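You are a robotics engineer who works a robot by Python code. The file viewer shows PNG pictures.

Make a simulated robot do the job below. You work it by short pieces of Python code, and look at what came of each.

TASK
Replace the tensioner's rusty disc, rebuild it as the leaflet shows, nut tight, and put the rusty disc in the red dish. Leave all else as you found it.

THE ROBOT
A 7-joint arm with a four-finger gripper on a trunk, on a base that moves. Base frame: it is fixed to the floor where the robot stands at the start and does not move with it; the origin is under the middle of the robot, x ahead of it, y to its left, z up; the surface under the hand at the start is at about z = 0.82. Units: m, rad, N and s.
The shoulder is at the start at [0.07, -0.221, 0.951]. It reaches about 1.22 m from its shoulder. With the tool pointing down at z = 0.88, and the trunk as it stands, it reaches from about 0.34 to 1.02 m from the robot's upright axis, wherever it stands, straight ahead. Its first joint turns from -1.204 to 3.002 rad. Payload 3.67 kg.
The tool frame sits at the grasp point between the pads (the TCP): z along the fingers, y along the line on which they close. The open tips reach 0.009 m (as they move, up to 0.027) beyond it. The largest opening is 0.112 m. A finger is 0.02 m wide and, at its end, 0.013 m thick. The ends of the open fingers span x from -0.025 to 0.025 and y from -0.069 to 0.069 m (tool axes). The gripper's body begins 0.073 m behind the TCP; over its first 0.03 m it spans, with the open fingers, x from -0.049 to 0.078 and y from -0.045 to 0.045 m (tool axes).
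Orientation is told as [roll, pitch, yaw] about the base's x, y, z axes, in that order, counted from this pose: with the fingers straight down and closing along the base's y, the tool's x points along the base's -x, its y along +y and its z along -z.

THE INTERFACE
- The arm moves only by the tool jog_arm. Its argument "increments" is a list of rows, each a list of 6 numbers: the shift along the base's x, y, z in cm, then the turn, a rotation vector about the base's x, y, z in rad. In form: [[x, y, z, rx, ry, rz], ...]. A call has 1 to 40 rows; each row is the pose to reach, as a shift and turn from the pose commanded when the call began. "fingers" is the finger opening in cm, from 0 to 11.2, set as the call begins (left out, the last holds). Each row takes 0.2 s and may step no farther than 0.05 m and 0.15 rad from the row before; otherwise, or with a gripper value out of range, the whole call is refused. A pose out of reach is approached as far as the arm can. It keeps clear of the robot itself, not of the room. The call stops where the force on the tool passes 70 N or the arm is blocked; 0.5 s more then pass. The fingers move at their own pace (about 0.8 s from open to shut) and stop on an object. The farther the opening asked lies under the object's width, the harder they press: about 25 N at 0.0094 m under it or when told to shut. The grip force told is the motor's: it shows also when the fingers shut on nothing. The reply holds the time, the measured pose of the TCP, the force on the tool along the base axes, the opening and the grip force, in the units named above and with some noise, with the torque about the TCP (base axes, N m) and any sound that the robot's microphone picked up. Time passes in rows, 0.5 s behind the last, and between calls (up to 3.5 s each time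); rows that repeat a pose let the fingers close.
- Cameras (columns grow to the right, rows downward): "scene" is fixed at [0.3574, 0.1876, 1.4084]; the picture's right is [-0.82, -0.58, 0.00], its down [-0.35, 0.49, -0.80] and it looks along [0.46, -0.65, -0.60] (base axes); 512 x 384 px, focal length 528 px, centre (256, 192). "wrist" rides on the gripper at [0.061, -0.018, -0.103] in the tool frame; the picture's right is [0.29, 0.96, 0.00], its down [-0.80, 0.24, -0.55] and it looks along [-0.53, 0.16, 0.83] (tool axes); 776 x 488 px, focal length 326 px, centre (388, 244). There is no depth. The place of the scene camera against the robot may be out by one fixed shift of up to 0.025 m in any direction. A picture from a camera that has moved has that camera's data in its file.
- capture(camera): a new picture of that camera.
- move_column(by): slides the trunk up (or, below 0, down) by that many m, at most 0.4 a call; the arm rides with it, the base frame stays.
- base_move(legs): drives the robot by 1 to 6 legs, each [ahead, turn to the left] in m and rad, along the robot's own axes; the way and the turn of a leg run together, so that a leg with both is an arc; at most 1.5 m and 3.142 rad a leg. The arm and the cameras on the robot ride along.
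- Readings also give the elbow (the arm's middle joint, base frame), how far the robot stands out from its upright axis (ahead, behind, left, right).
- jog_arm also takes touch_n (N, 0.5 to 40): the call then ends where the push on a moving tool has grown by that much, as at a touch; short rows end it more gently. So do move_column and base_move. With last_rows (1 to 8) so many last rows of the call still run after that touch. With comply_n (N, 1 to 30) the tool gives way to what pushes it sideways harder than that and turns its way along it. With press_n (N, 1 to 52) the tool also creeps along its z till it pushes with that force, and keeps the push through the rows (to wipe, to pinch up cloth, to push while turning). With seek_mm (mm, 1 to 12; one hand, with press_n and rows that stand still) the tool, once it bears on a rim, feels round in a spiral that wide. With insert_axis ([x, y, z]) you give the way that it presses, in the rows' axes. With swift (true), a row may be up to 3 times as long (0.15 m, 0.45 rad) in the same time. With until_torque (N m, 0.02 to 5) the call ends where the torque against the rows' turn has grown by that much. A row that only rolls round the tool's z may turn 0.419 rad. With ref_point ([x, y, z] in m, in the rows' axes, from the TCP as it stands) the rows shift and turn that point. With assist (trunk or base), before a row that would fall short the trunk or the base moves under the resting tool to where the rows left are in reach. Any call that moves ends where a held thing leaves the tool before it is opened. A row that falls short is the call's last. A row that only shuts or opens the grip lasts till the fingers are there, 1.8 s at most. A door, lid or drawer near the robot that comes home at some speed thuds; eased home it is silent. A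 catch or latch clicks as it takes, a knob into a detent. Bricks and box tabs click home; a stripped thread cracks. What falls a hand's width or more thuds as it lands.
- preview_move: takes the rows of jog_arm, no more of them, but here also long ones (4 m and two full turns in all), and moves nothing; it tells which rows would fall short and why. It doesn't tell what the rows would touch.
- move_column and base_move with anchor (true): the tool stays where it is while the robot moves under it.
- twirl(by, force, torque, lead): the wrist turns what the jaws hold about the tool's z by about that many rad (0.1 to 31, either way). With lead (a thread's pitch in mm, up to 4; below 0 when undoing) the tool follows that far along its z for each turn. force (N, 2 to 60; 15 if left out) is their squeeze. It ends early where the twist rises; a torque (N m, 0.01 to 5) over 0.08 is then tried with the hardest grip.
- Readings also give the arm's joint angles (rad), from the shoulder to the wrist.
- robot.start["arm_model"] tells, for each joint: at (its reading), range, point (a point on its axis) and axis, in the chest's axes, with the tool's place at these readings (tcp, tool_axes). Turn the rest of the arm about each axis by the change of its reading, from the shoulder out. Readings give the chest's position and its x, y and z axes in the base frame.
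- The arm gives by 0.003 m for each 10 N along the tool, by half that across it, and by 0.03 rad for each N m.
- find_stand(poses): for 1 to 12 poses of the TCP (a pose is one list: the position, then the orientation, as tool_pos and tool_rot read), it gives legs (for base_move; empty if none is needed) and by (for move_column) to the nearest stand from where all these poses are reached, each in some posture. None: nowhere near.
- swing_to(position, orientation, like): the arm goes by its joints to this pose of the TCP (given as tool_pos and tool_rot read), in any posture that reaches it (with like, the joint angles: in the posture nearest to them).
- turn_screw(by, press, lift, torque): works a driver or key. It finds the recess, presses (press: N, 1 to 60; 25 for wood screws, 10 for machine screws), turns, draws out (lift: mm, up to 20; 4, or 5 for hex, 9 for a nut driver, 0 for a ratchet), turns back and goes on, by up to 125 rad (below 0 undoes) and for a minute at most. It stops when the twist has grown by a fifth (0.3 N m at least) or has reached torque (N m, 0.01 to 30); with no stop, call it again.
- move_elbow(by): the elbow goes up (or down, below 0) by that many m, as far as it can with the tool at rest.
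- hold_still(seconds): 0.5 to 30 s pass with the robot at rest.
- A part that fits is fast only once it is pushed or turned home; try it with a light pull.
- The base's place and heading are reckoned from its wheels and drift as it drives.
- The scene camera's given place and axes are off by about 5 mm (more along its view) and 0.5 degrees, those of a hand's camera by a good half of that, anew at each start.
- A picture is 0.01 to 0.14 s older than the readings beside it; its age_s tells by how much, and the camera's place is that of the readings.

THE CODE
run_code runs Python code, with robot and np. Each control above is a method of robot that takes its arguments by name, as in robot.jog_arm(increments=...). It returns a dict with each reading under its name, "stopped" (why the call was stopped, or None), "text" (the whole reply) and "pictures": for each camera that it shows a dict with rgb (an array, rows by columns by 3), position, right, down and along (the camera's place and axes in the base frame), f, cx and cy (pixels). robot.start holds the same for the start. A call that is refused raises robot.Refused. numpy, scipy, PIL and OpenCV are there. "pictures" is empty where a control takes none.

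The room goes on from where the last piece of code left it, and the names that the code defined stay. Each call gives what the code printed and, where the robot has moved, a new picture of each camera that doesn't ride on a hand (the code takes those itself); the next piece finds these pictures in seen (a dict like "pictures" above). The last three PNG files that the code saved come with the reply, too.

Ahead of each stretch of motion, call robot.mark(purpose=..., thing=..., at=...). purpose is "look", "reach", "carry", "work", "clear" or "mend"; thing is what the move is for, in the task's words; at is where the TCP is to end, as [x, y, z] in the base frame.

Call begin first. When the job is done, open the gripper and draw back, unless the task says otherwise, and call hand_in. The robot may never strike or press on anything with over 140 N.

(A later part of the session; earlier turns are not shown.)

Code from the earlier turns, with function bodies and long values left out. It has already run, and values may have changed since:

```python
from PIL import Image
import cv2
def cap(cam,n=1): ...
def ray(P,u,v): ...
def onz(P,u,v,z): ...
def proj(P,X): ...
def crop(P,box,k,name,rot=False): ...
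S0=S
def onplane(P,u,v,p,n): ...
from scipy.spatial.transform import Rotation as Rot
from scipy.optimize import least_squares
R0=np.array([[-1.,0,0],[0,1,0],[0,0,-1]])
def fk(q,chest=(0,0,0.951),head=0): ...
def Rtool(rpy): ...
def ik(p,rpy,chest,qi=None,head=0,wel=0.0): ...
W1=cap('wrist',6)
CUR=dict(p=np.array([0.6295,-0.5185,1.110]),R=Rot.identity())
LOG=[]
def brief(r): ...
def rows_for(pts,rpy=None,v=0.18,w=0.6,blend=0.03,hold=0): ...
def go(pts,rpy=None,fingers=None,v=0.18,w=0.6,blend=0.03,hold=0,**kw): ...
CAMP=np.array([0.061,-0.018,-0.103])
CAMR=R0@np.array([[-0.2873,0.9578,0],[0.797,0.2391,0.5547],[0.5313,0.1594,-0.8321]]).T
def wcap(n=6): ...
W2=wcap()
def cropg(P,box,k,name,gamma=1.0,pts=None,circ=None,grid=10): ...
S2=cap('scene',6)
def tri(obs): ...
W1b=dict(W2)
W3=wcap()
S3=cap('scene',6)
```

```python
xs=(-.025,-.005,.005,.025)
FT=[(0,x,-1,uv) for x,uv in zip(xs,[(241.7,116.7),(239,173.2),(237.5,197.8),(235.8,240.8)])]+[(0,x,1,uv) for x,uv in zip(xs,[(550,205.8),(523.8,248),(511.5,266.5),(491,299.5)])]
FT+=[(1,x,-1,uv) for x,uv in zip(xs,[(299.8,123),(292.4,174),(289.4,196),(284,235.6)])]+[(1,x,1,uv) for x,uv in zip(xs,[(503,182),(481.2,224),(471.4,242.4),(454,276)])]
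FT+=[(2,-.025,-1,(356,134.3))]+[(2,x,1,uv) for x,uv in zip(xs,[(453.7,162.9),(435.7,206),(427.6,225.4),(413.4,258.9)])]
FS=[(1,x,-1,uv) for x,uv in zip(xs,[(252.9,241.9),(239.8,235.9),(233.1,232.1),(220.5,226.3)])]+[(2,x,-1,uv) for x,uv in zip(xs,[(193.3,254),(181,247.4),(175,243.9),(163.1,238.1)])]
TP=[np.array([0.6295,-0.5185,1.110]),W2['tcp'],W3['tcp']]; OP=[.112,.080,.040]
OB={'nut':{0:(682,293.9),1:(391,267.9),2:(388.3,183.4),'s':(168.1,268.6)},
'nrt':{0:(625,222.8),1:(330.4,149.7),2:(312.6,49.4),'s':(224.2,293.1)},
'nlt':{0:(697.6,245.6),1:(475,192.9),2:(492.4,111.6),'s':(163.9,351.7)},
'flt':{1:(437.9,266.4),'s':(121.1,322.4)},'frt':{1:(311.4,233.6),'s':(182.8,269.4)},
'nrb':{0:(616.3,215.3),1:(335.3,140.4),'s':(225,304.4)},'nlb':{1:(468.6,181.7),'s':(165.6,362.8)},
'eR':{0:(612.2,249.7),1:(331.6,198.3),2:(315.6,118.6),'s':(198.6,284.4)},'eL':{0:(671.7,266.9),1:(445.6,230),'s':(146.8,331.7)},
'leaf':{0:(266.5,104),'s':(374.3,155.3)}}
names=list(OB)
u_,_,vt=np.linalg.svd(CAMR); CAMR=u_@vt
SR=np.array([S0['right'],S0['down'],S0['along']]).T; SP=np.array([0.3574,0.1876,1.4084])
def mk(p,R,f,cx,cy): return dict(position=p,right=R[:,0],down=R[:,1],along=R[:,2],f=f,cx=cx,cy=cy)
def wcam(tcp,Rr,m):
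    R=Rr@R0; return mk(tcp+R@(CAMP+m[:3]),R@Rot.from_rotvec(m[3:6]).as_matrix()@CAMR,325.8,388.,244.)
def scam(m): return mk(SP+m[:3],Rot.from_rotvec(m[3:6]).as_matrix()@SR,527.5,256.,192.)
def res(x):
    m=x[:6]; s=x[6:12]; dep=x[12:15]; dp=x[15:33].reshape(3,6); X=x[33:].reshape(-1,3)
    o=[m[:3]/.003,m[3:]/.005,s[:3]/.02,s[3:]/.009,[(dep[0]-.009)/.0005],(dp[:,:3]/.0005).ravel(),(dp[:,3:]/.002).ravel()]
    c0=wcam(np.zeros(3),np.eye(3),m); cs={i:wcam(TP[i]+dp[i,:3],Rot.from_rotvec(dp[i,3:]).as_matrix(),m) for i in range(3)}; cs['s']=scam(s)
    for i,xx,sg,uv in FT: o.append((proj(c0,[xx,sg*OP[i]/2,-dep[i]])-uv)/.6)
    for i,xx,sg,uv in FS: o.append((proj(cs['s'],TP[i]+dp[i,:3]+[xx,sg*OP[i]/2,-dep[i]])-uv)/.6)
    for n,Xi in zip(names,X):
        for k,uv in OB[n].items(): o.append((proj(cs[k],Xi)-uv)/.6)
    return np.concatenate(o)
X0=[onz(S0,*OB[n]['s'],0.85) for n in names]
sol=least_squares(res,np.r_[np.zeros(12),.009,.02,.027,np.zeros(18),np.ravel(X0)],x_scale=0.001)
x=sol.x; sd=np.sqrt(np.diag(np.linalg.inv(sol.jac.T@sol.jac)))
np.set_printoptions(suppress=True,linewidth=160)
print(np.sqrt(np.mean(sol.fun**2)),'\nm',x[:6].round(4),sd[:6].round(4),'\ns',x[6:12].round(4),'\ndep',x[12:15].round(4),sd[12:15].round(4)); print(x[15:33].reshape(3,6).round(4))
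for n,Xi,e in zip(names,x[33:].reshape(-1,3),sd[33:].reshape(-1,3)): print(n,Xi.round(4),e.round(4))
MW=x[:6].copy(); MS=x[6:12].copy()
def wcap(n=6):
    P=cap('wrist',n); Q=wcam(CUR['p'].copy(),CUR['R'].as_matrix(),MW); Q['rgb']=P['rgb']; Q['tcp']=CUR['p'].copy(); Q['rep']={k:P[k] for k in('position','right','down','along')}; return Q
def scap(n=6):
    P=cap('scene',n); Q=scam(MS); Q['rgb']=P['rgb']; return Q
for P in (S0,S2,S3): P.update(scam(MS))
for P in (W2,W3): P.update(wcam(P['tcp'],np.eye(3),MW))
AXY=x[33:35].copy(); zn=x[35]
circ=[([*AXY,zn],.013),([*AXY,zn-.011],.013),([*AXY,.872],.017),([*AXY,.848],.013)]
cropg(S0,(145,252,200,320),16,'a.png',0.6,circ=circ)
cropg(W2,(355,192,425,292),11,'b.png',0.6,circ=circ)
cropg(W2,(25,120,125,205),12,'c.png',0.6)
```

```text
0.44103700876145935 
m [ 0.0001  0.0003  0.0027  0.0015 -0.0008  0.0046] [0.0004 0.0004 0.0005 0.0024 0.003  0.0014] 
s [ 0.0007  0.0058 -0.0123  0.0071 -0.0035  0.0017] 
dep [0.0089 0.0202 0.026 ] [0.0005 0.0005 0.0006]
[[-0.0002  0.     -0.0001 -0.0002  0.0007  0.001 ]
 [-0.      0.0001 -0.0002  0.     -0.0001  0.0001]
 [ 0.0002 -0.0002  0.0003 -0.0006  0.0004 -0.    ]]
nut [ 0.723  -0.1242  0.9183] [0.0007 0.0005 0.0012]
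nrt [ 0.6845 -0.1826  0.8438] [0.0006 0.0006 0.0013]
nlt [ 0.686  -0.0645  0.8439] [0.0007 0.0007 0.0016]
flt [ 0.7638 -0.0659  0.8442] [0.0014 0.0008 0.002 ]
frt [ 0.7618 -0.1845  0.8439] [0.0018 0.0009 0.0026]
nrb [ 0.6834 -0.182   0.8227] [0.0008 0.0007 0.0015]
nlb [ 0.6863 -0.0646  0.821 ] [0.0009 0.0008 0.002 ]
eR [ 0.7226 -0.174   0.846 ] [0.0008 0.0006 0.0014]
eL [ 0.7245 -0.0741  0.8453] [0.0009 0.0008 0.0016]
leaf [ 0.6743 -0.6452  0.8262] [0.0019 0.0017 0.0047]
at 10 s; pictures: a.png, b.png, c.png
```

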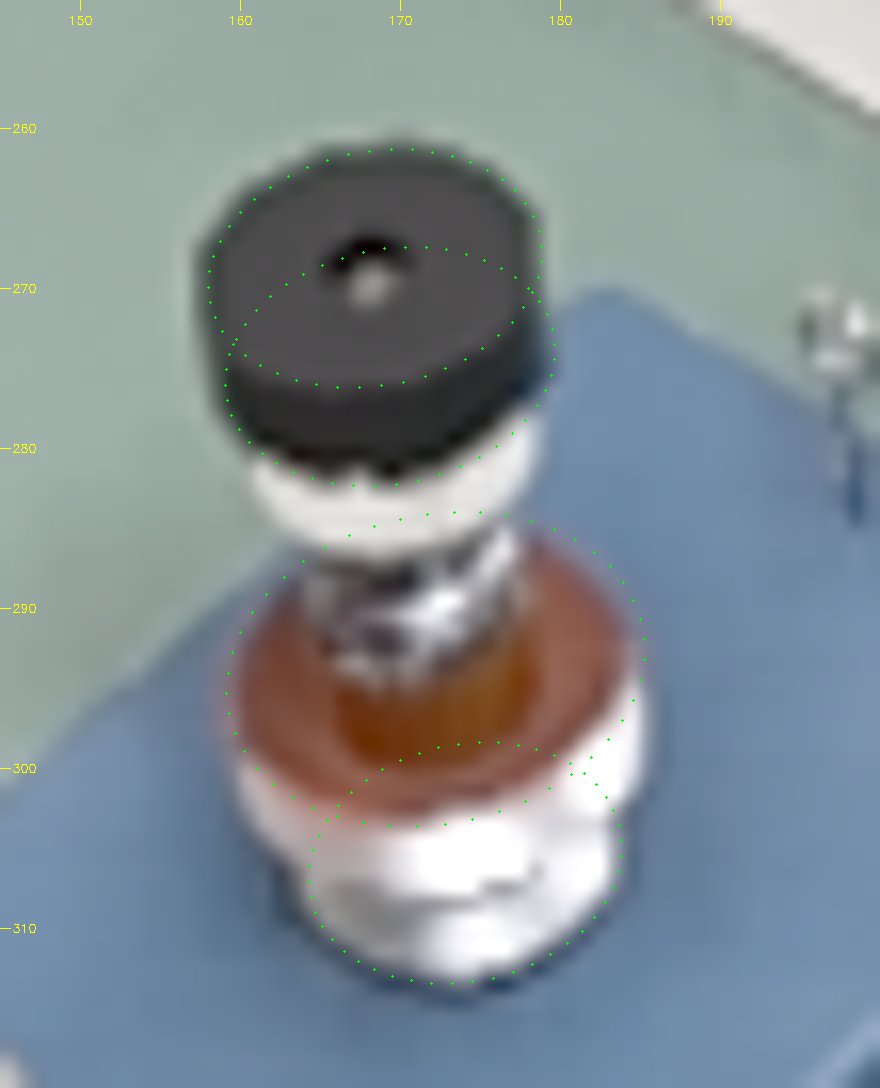

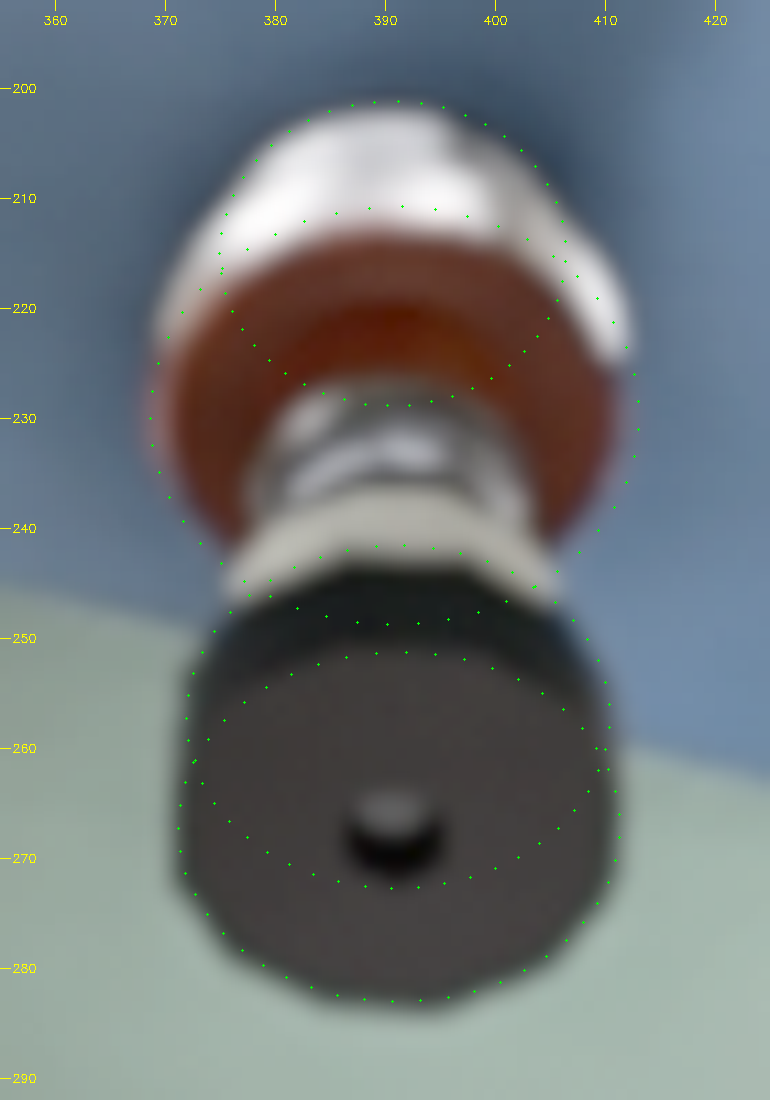

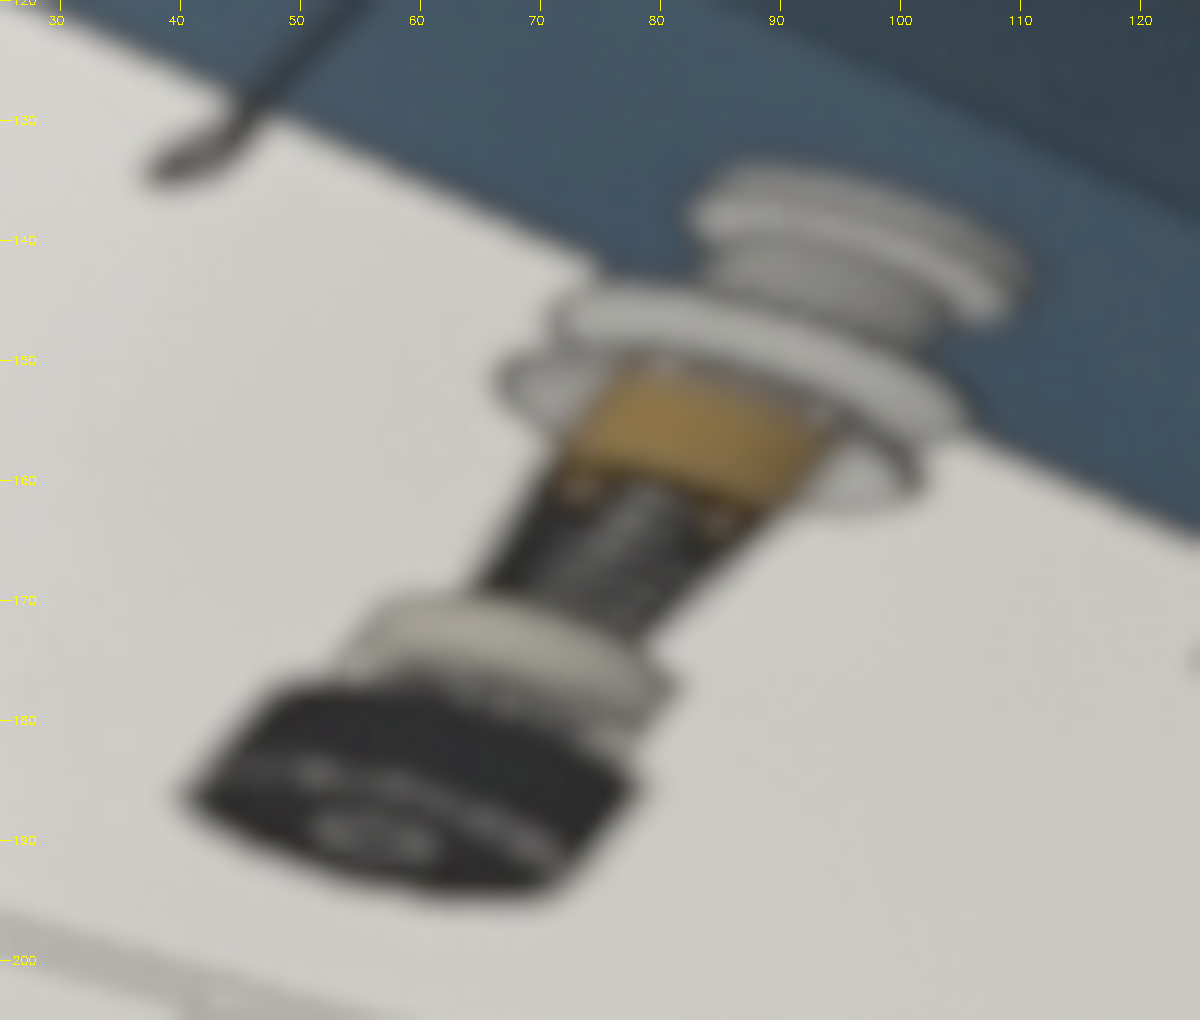

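```python
def still(n=4,fingers=None):
    kw={} if fingers is None else dict(fingers=fingers)
    r=robot.jog_arm(increments=[[0]*6]*n,**kw); LOG.append((CUR['p'].copy(),{k:v for k,v in r.items() if k!='pictures'})); brief(r); return r
robot.mark(purpose='reach',thing="tensioner's nut",at=[0.723,-0.1242,0.9345])
r=go([0.723,-0.1242,0.9345],v=0.08)
W4=wcap(); S4=scap()
r=still(3,1.9)
W5=wcap(); S5=scap()
def tips(P,op,dep): return [P['tcp']+CUR['R'].apply([x,y*op/2,-dep]) for x in xs for y in (-1,1)]
cropg(W4,(320,130,480,280),7,'a.png',0.6,circ=[([*AXY,zn],.013),([*AXY,zn],.003)])
cropg(W5,(320,130,480,280),7,'b.png',0.6,circ=[([*AXY,zn],.013),([*AXY,zn],.003)],pts=tips(W5,r['grip_width'],.0265))
cropg(S5,(130,220,220,330),9,'c.png',0.6)
```

```text
t 11.1 stop None | pos [0.7229, -0.1254, 0.9342] cmd [ 0.723  -0.1242  0.9345] rot [0.0, 0.001, -0.001] F [-0.7, -0.2, -0.2] T [-0.04, -0.02, 0.02] w 0.0398 gf 0.0
    ['joint angles: [2.583, -0.236, 0.061, 2.124, 0.377, -0.466, -0.159]', "joints allow a turn about the tool's z of: [0.0, -4.189]"]
t 12.3 stop None | pos [0.722, -0.1228, 0.9343] cmd [ 0.723  -0.1242  0.9345] rot [0.0, 0.001, -0.001] F [-0.6, 1.2, -0.2] T [-0.05, 0.0, 0.0] w 0.0239 gf 11.2
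    ['mean force: [-0.15, 0.72, 0.31]', 'joint angles: [2.583, -0.236, 0.063, 2.126, 0.377, -0.466, -0.159]', "joints allow a turn about the tool's z of: [0.0, -4.189]"]
at 12 s; pictures: scene, a.png, b.png, c.png
```

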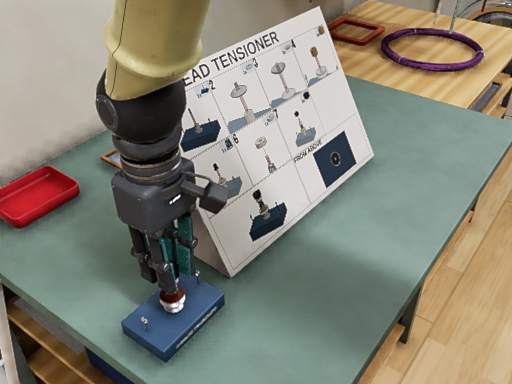

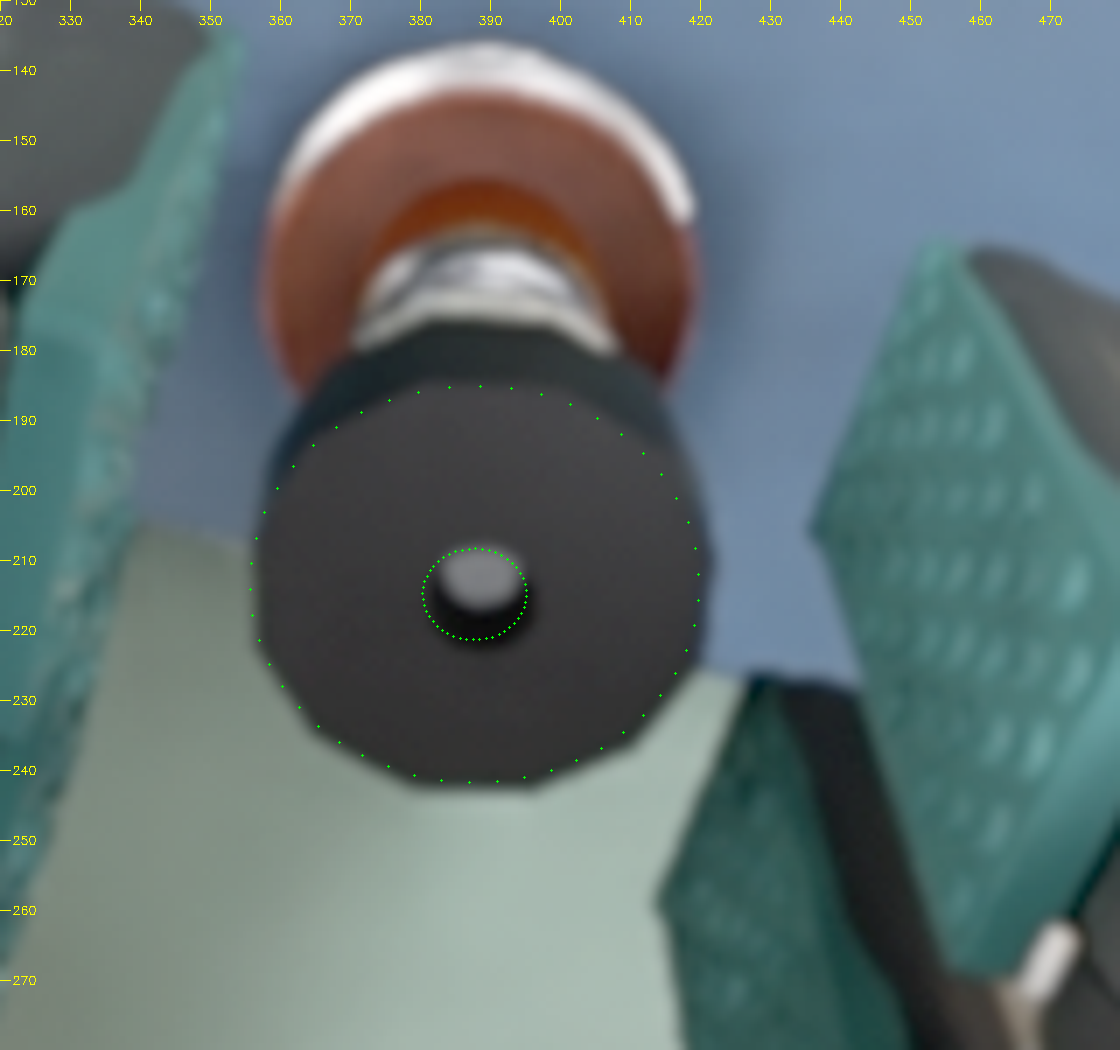

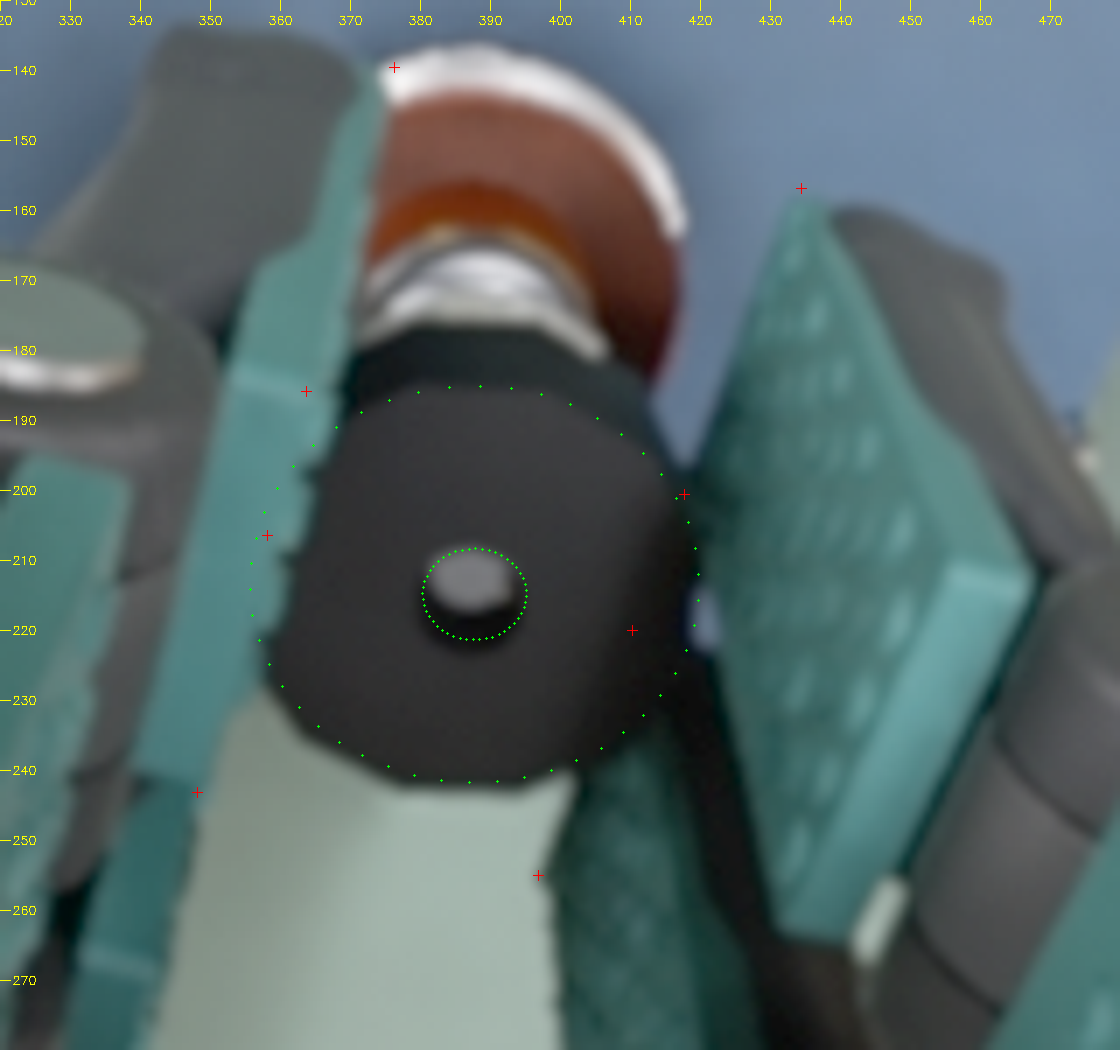

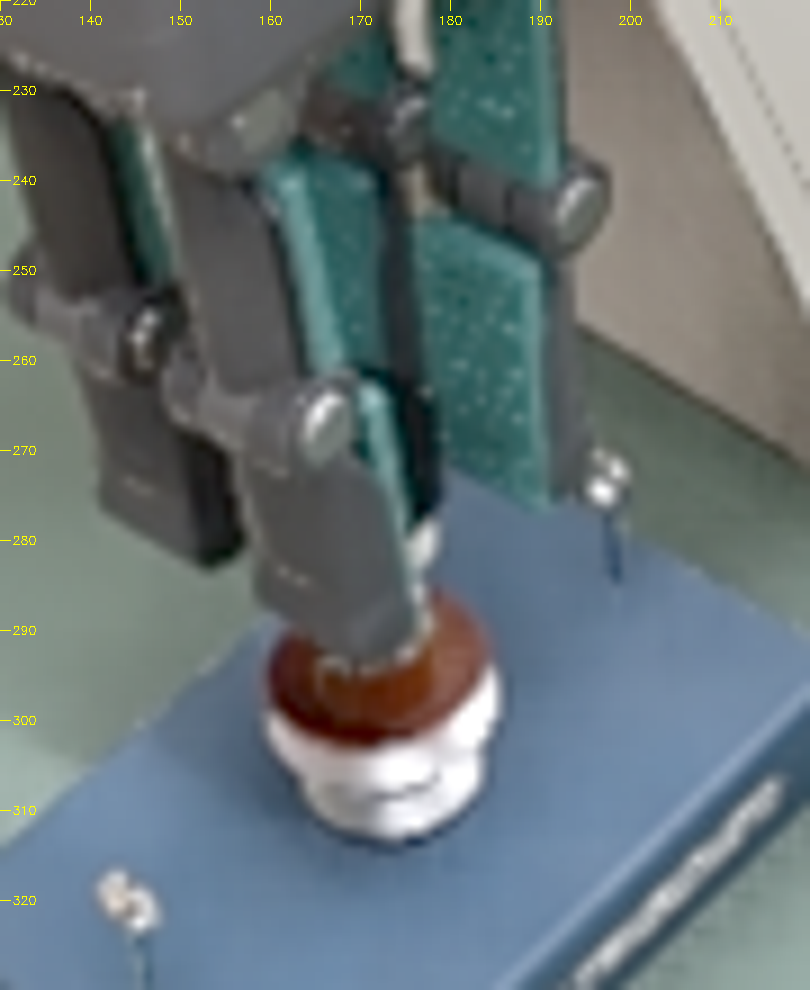

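```python
robot.mark(purpose='work',thing="tensioner's nut",at=[0.723,-0.124,0.944])
r=robot.twirl(by=-12.57,force=15,torque=0.5,lead=-1.0); print(r['text'])
CUR['p'][2]=r['tool_pos'][2]; CUR['R']=Rot.from_euler('z',r['tool_rot'][2])
W6=wcap(); S6=scap()
cropg(W6,(320,130,480,280),7,'b.png',0.6,circ=[([*AXY,zn+.002],.013),([*AXY,zn+.002],.003)],pts=tips(W6,r['grip_width'],.0265))
cropg(S6,(110,220,240,370),7,'c.png',0.6)
```

```text
t: 47.0
tool_pos: [0.7225, -0.1224, 0.9357]
tool_rot: [0.014, 0.011, -3.137]
contact_force: [0.3, -0.3, 0.3]
mean force: [0.38, -0.5, 0.51]
wrist_torque: [0.01, -0.01, 0.01]
grip_width: 0.036
gripper_force: 0.0
joint angles: [2.393, 0.405, 0.541, 2.133, -1.084, -0.764, -2.032]
elbow: [0.5343, -0.4079, 1.4977]
trunk travel left (down, up): [-0.609, 0.231]
robot x, y, heading: [0.1103, 0.0012, -0.004]
stands out: [0.698, 0.28, 0.3, 0.5]
chest position: [0.1085, -0.0011, 1.1616]
chest axes: [[1.0, 0.0003, -0.0002], [-0.0003, 1.0, 0.0003], [0.0002, -0.0003, 1.0]]
fingers rolled: -12.566
strokes: 5
at 47 s; pictures: scene, b.png, c.png
```

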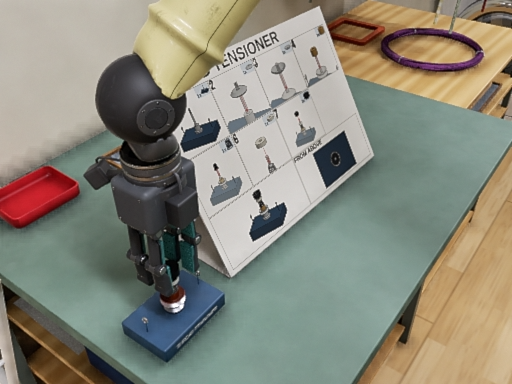

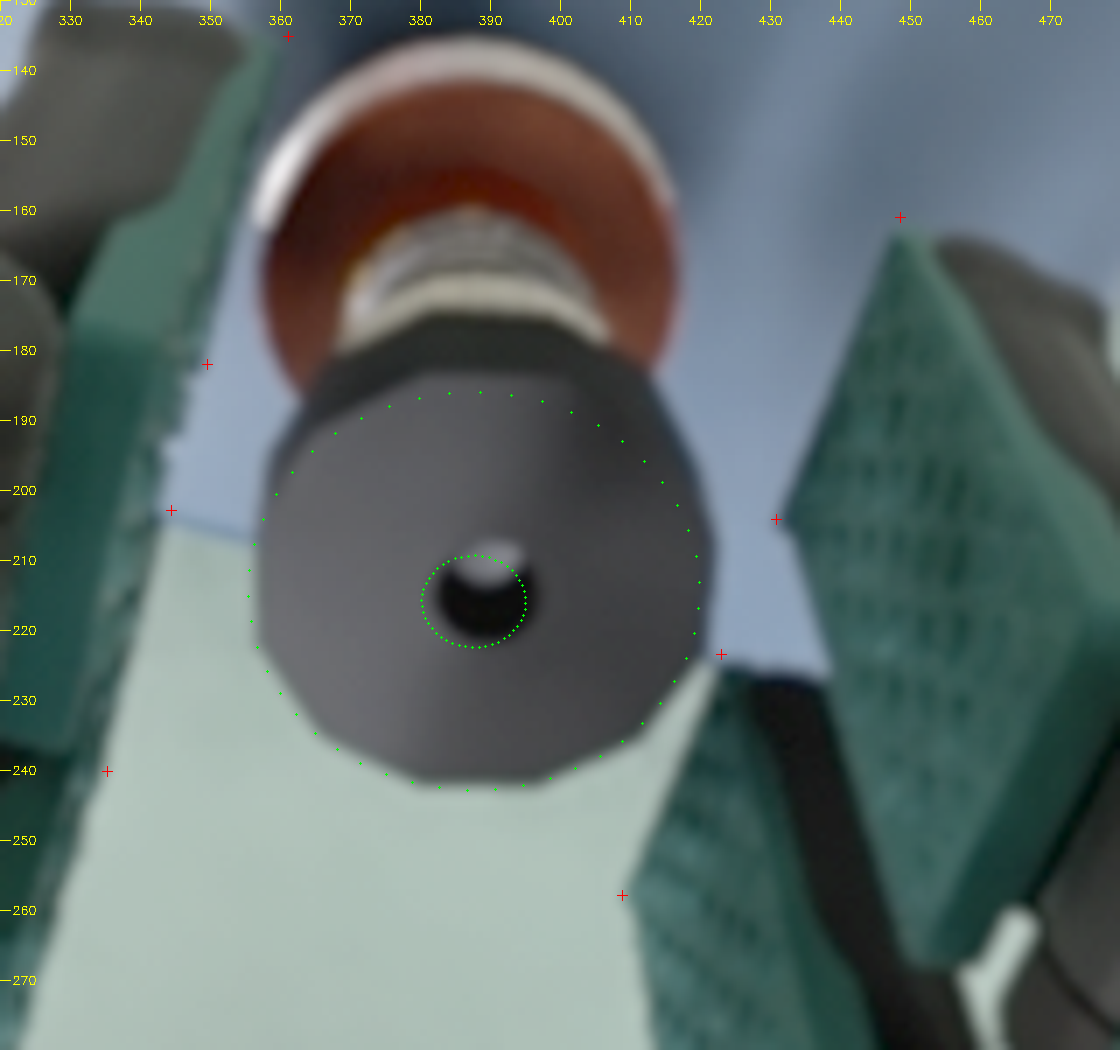

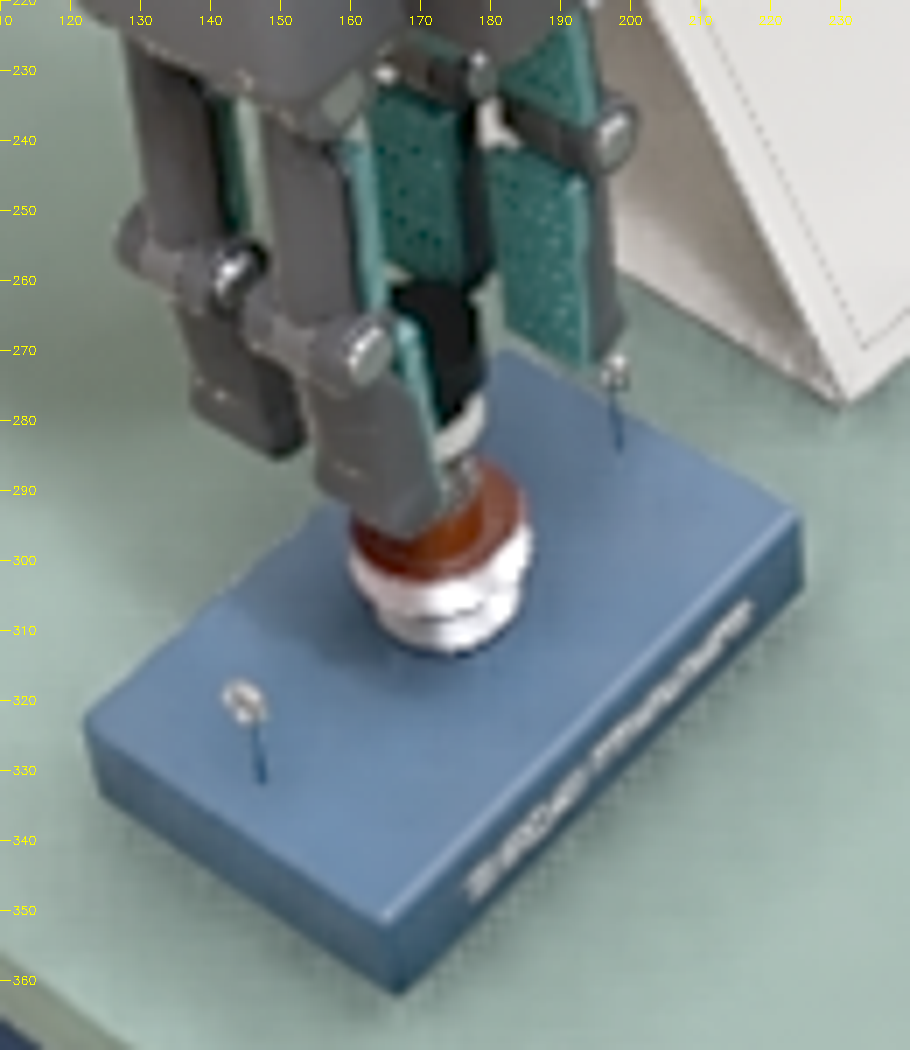

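```python
r=robot.twirl(by=-31,force=10,lead=-1.0); print(r['text'])
CUR['p']=np.array(r['tool_pos']); CUR['R']=Rot.from_euler('xyz',r['tool_rot'])
W7=wcap(); S7=scap()
cropg(W7,(320,130,480,280),7,'b.png',0.6,circ=[(CUR['p']-[0,0,.0162],.013),(CUR['p']-[0,0,.0162],.003)],pts=tips(W7,r['grip_width'],.0265))
cropg(S7,(110,220,240,370),7,'c.png',0.6)
```

```text
t: 82.3
tool_pos: [0.7216, -0.1248, 0.9458]
tool_rot: [0.009, 0.018, -2.429]
contact_force: [0.8, -0.1, -0.4]
wrist_torque: [-0.02, -0.02, -0.06]
grip_width: 0.0241
gripper_force: 24.8
joint angles: [2.367, 0.483, 0.604, 2.14, -1.141, -0.826, -2.71]
elbow: [0.5285, -0.4471, 1.4772]
trunk travel left (down, up): [-0.609, 0.231]
robot x, y, heading: [0.1103, 0.0012, -0.004]
stands out: [0.67, 0.28, 0.3, 0.538]
chest position: [0.1085, -0.0012, 1.1616]
chest axes: [[1.0, 0.0003, -0.0002], [-0.0003, 1.0, 0.0004], [0.0002, -0.0004, 1.0]]
fingers rolled: -13.265
strokes: 5
stopped: it has come off its thread and is still held
at 82 s; pictures: scene, b.png, c.png
```

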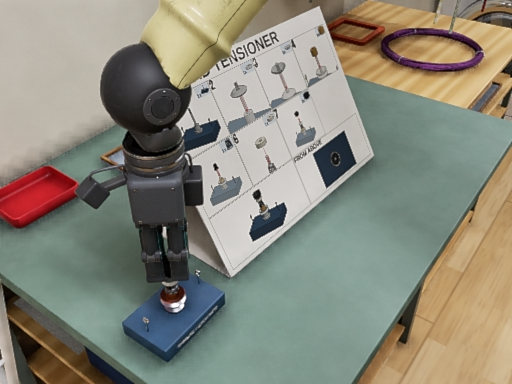

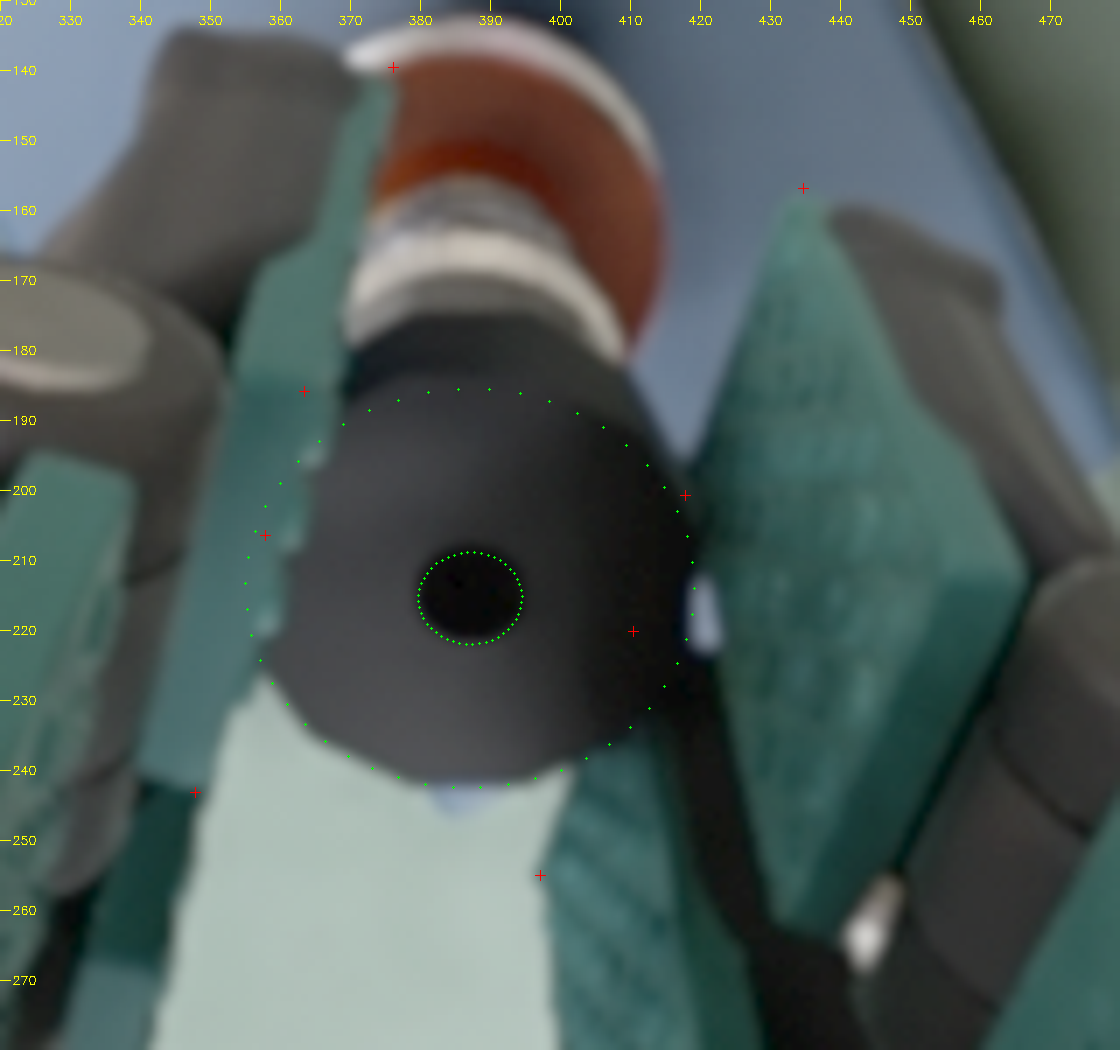

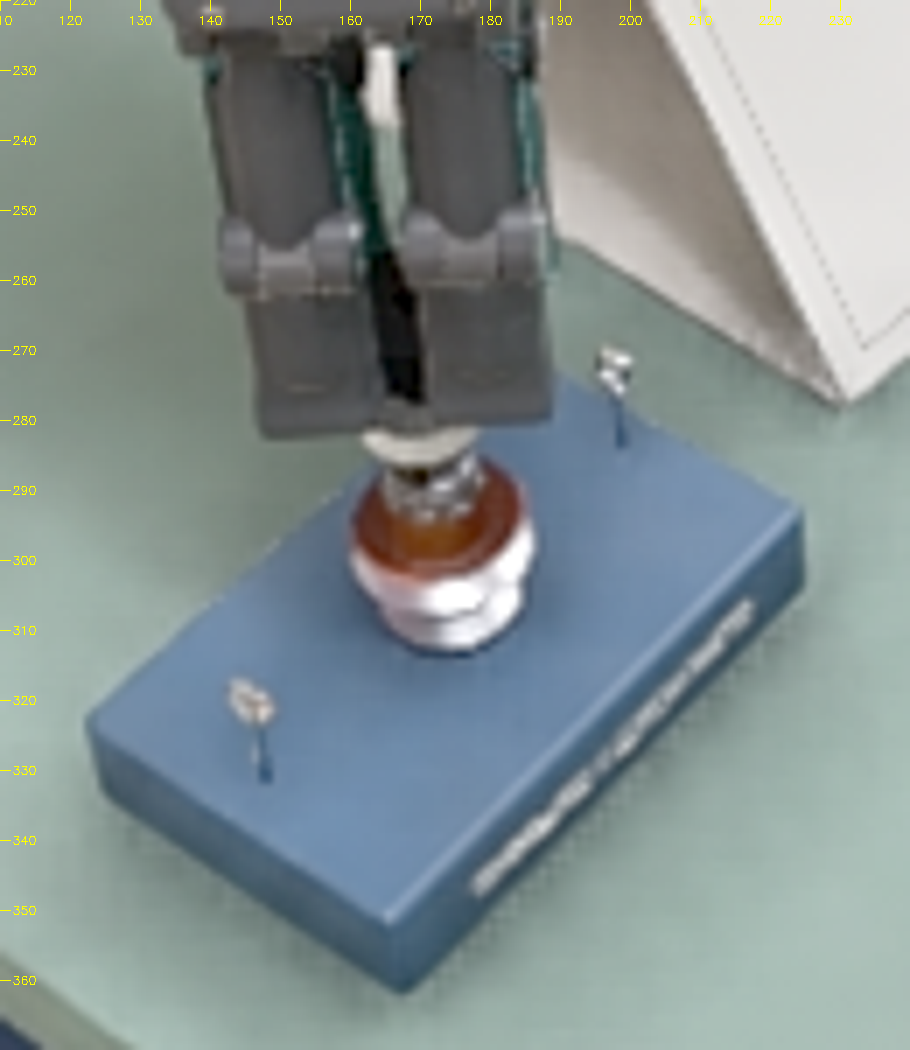

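```python
CUR['R']=Rot.from_euler('z',3.854)
robot.mark(purpose='carry',thing="tensioner's nut",at=[0.64,-0.125,0.85])
p0=CUR['p'].copy()
rows,pe,_=rows_for([p0+[0,0,0.028],[0.64,-0.125,p0[2]+0.028],[0.64,-0.125,0.875]],v=0.05,blend=0.025)
n=len(rows); print(n)
wt=np.r_[0,0,0.3,0.7,np.ones(n-7),0.7,0.3,0]; fr=np.cumsum(wt)/wt.sum(); print(3.854/wt.sum())
if 3.854/wt.sum()>0.148:
    rows,pe,_=rows_for([p0+[0,0,0.028],[0.64,-0.125,p0[2]+0.028],[0.64,-0.125,0.875]],v=0.032,blend=0.025); n=len(rows)
    wt=np.r_[0,0,0.3,0.7,np.ones(n-7),0.7,0.3,0]; fr=np.cumsum(wt)/wt.sum(); print(n,3.854/wt.sum())
for row,f in zip(rows,fr): row[5]=float(-3.854*f)
print(robot.preview_move(increments=rows)['text'])
```

```text
22
0.22670588235294117
33 0.13764285714285715
every row is in reach
at 82 s; pictures: scene
```

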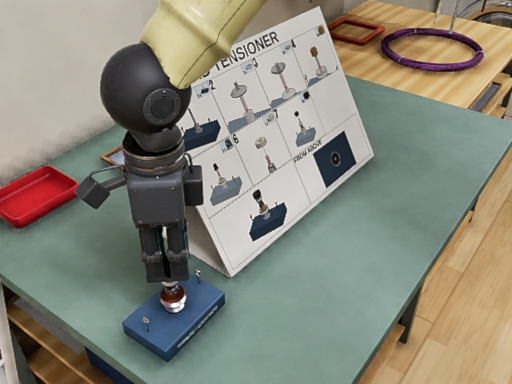

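```python
r=robot.jog_arm(increments=rows); CUR['p']=pe.copy(); CUR['R']=Rot.identity(); brief(r)
W8=wcap(); S8=scap()
cropg(W8,(280,110,500,370),5,'b.png',0.6,circ=[(CUR['p']-[0,0,.0162],.013),(CUR['p']-[0,0,.0162],.003)])
cropg(S8,(110,220,280,384),7,'c.png',0.6)
```

```text
t 89.2 stop None | pos [0.6405, -0.1256, 0.8745] cmd [ 0.64  -0.125  0.875] rot [0.013, 0.018, 0.006] F [-1.4, 1.0, 0.7] T [0.01, 0.02, 0.0] w 0.0241 gf 24.4
    ['joint angles: [2.52, -0.147, 0.145, 2.297, 0.222, -0.227, -0.019]', "joints allow a turn about the tool's z of: [0.698, -4.363]"]
at 89 s; pictures: scene, b.png, c.png
```

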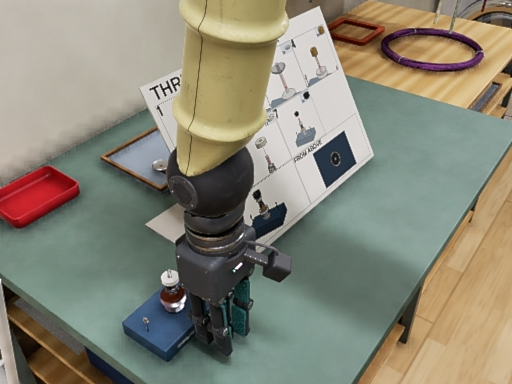

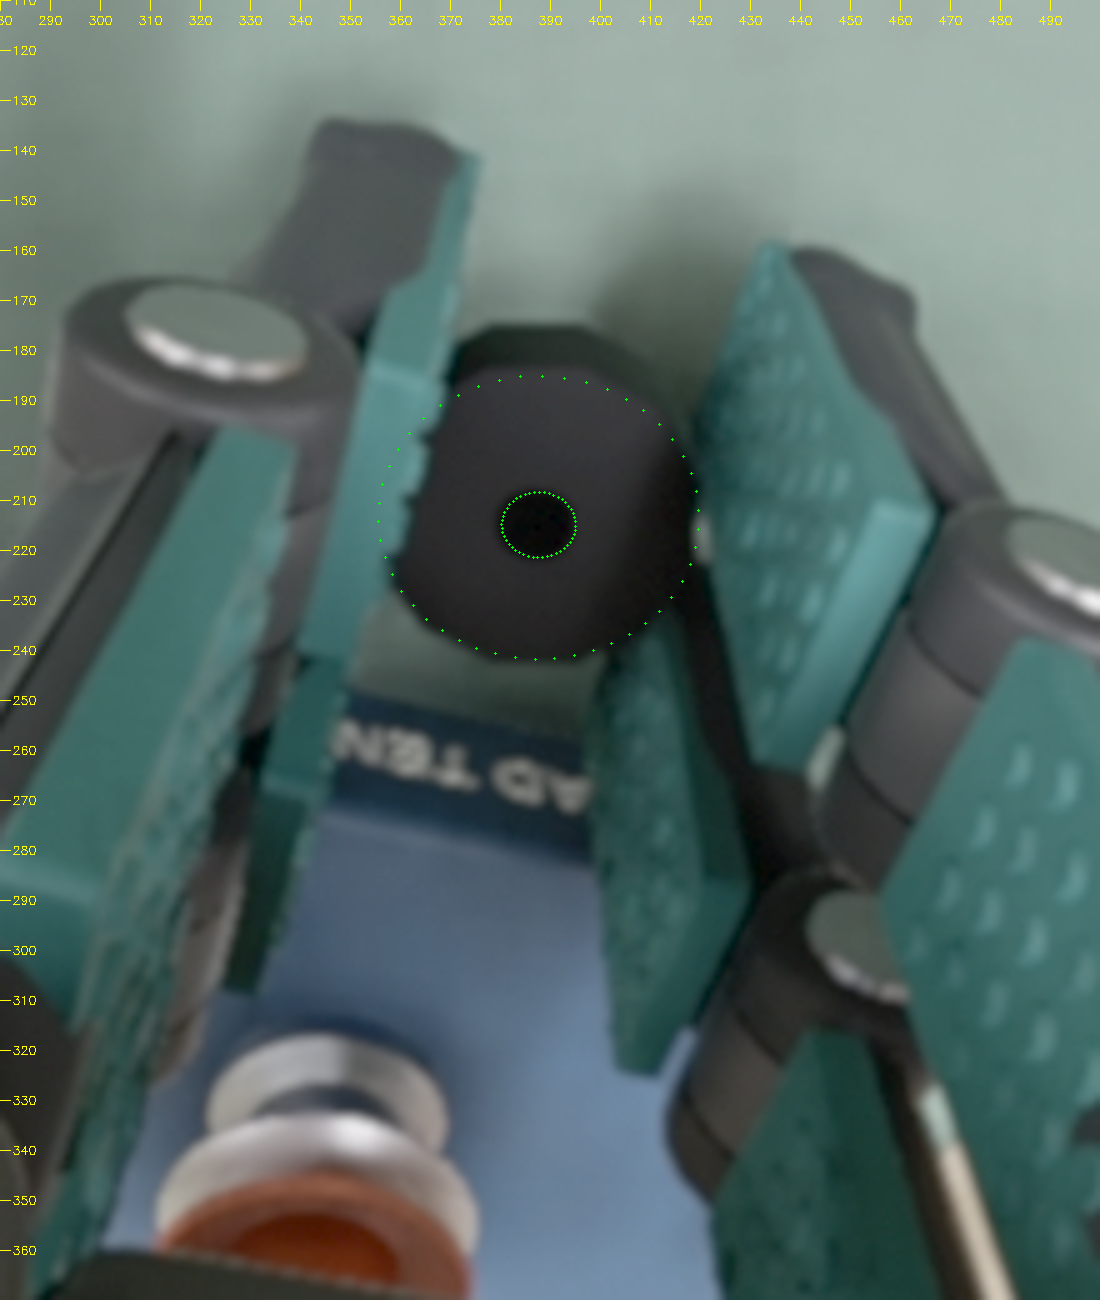

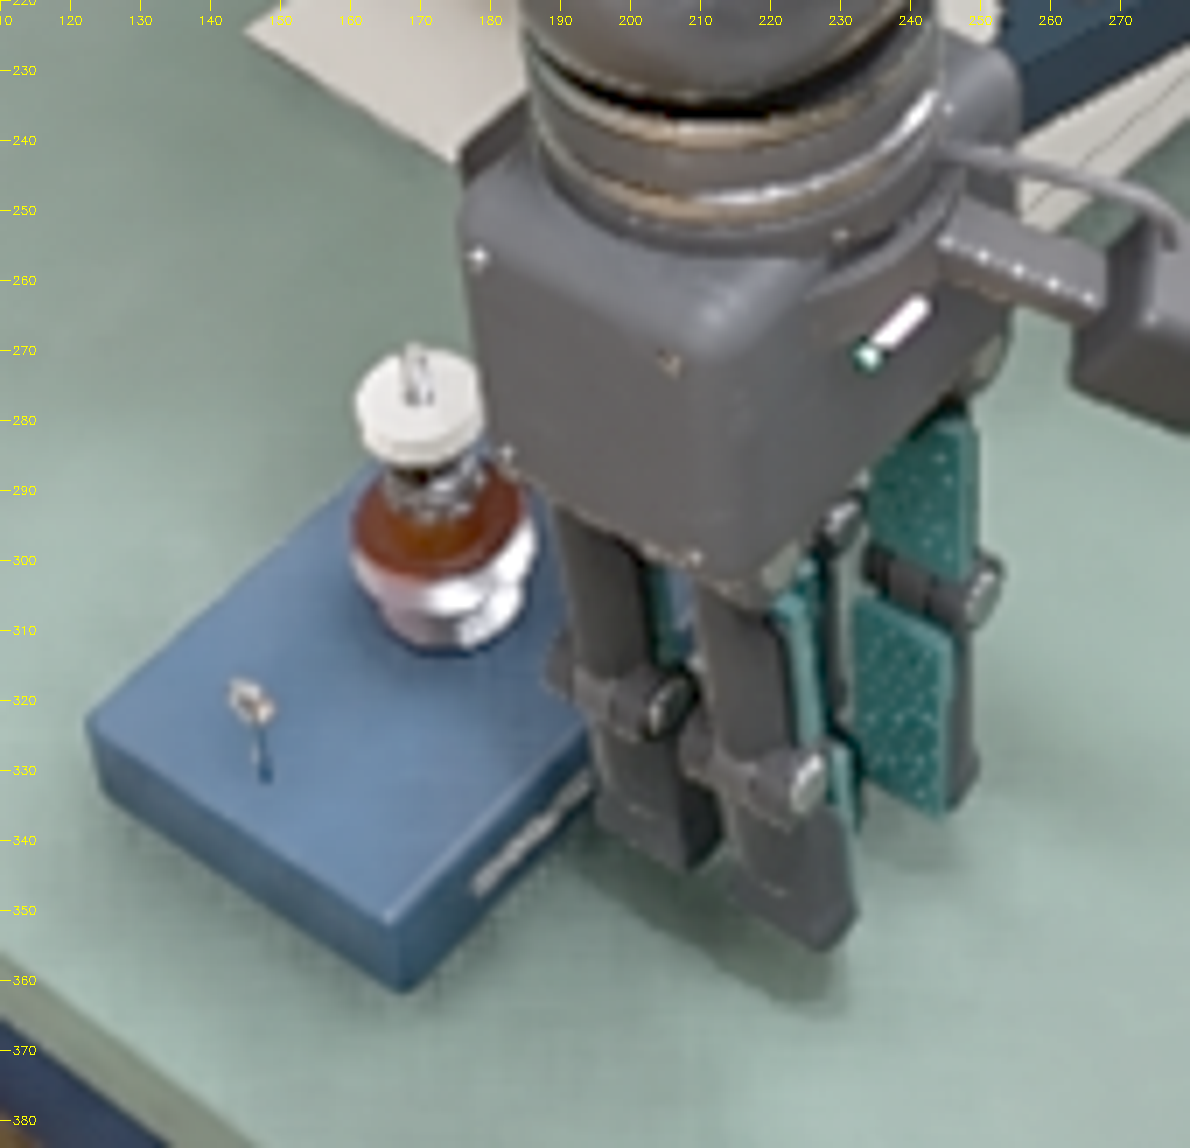

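```python
CUR['R']=Rot.from_euler('xyz',[0.0135,0.0175,0.006])
def lower(zfast,zend,xy=None,rpy=(0,0,0),touch=2.5,step=0.001,**kw):
    p=CUR['p']; xy=p[:2] if xy is None else np.array(xy)
    rv=(Rot.from_euler('xyz',rpy)*CUR['R'].inv()).as_rotvec(); rows=[]
    n=int(np.ceil((p[2]-zfast)/0.005-1e-6))
    for i in range(1,n+1):
        f=i/n; rows.append([*((xy-p[:2])*100*f),(zfast-p[2])*100*f,*(rv*f)])
    for z in np.arange(min(zfast,p[2])-step,zend-1e-6,-step): rows.append([*((xy-p[:2])*100),(z-p[2])*100,*rv])
    rows=np.array(rows,float).tolist()
    r=robot.jog_arm(increments=rows,touch_n=touch,**kw)
    CUR['p']=np.array([*xy,r['tool_pos'][2] if r['stopped'] else p[2]+rows[-1][2]/100]); CUR['R']=Rot.from_euler('xyz',rpy)
    LOG.append((CUR['p'].copy(),{k:v for k,v in r.items() if k!='pictures'})); brief(r); return r
r=lower(0.856,0.843)
W9=wcap(); S9=scap()
cropg(W9,(280,110,500,370),5,'b.png',0.6,circ=[(CUR['p']-[0,0,.0162],.013),(CUR['p']-[0,0,.0162],.003)])
cropg(S9,(110,220,280,384),7,'c.png',0.6)
```

```text
t 91.8 stop stopped in row 10: the force on the tool changed by as much as was asked; the commanded pose now lies on the row's line, as far along as the tool got | pos [0.6401, -0.1238, 0.8516] cmd [ 0.64   -0.125   0.8516] rot [-0.004, 0.003, -0.001] F [-0.1, -0.7, 0.3] T [0.02, 0.04, 0.04] w 0.0241 gf 24.6
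    ['joint angles: [2.471, -0.168, 0.143, 2.292, 0.229, -0.175, -0.009]', "joints allow a turn about the tool's z of: [0.873, -4.363]", "stopped in row 10: the force on the tool changed by as much as was asked; the commanded pose now lies on the row's line, as far along as the tool got"]
at 92 s; pictures: scene, b.png, c.png
```

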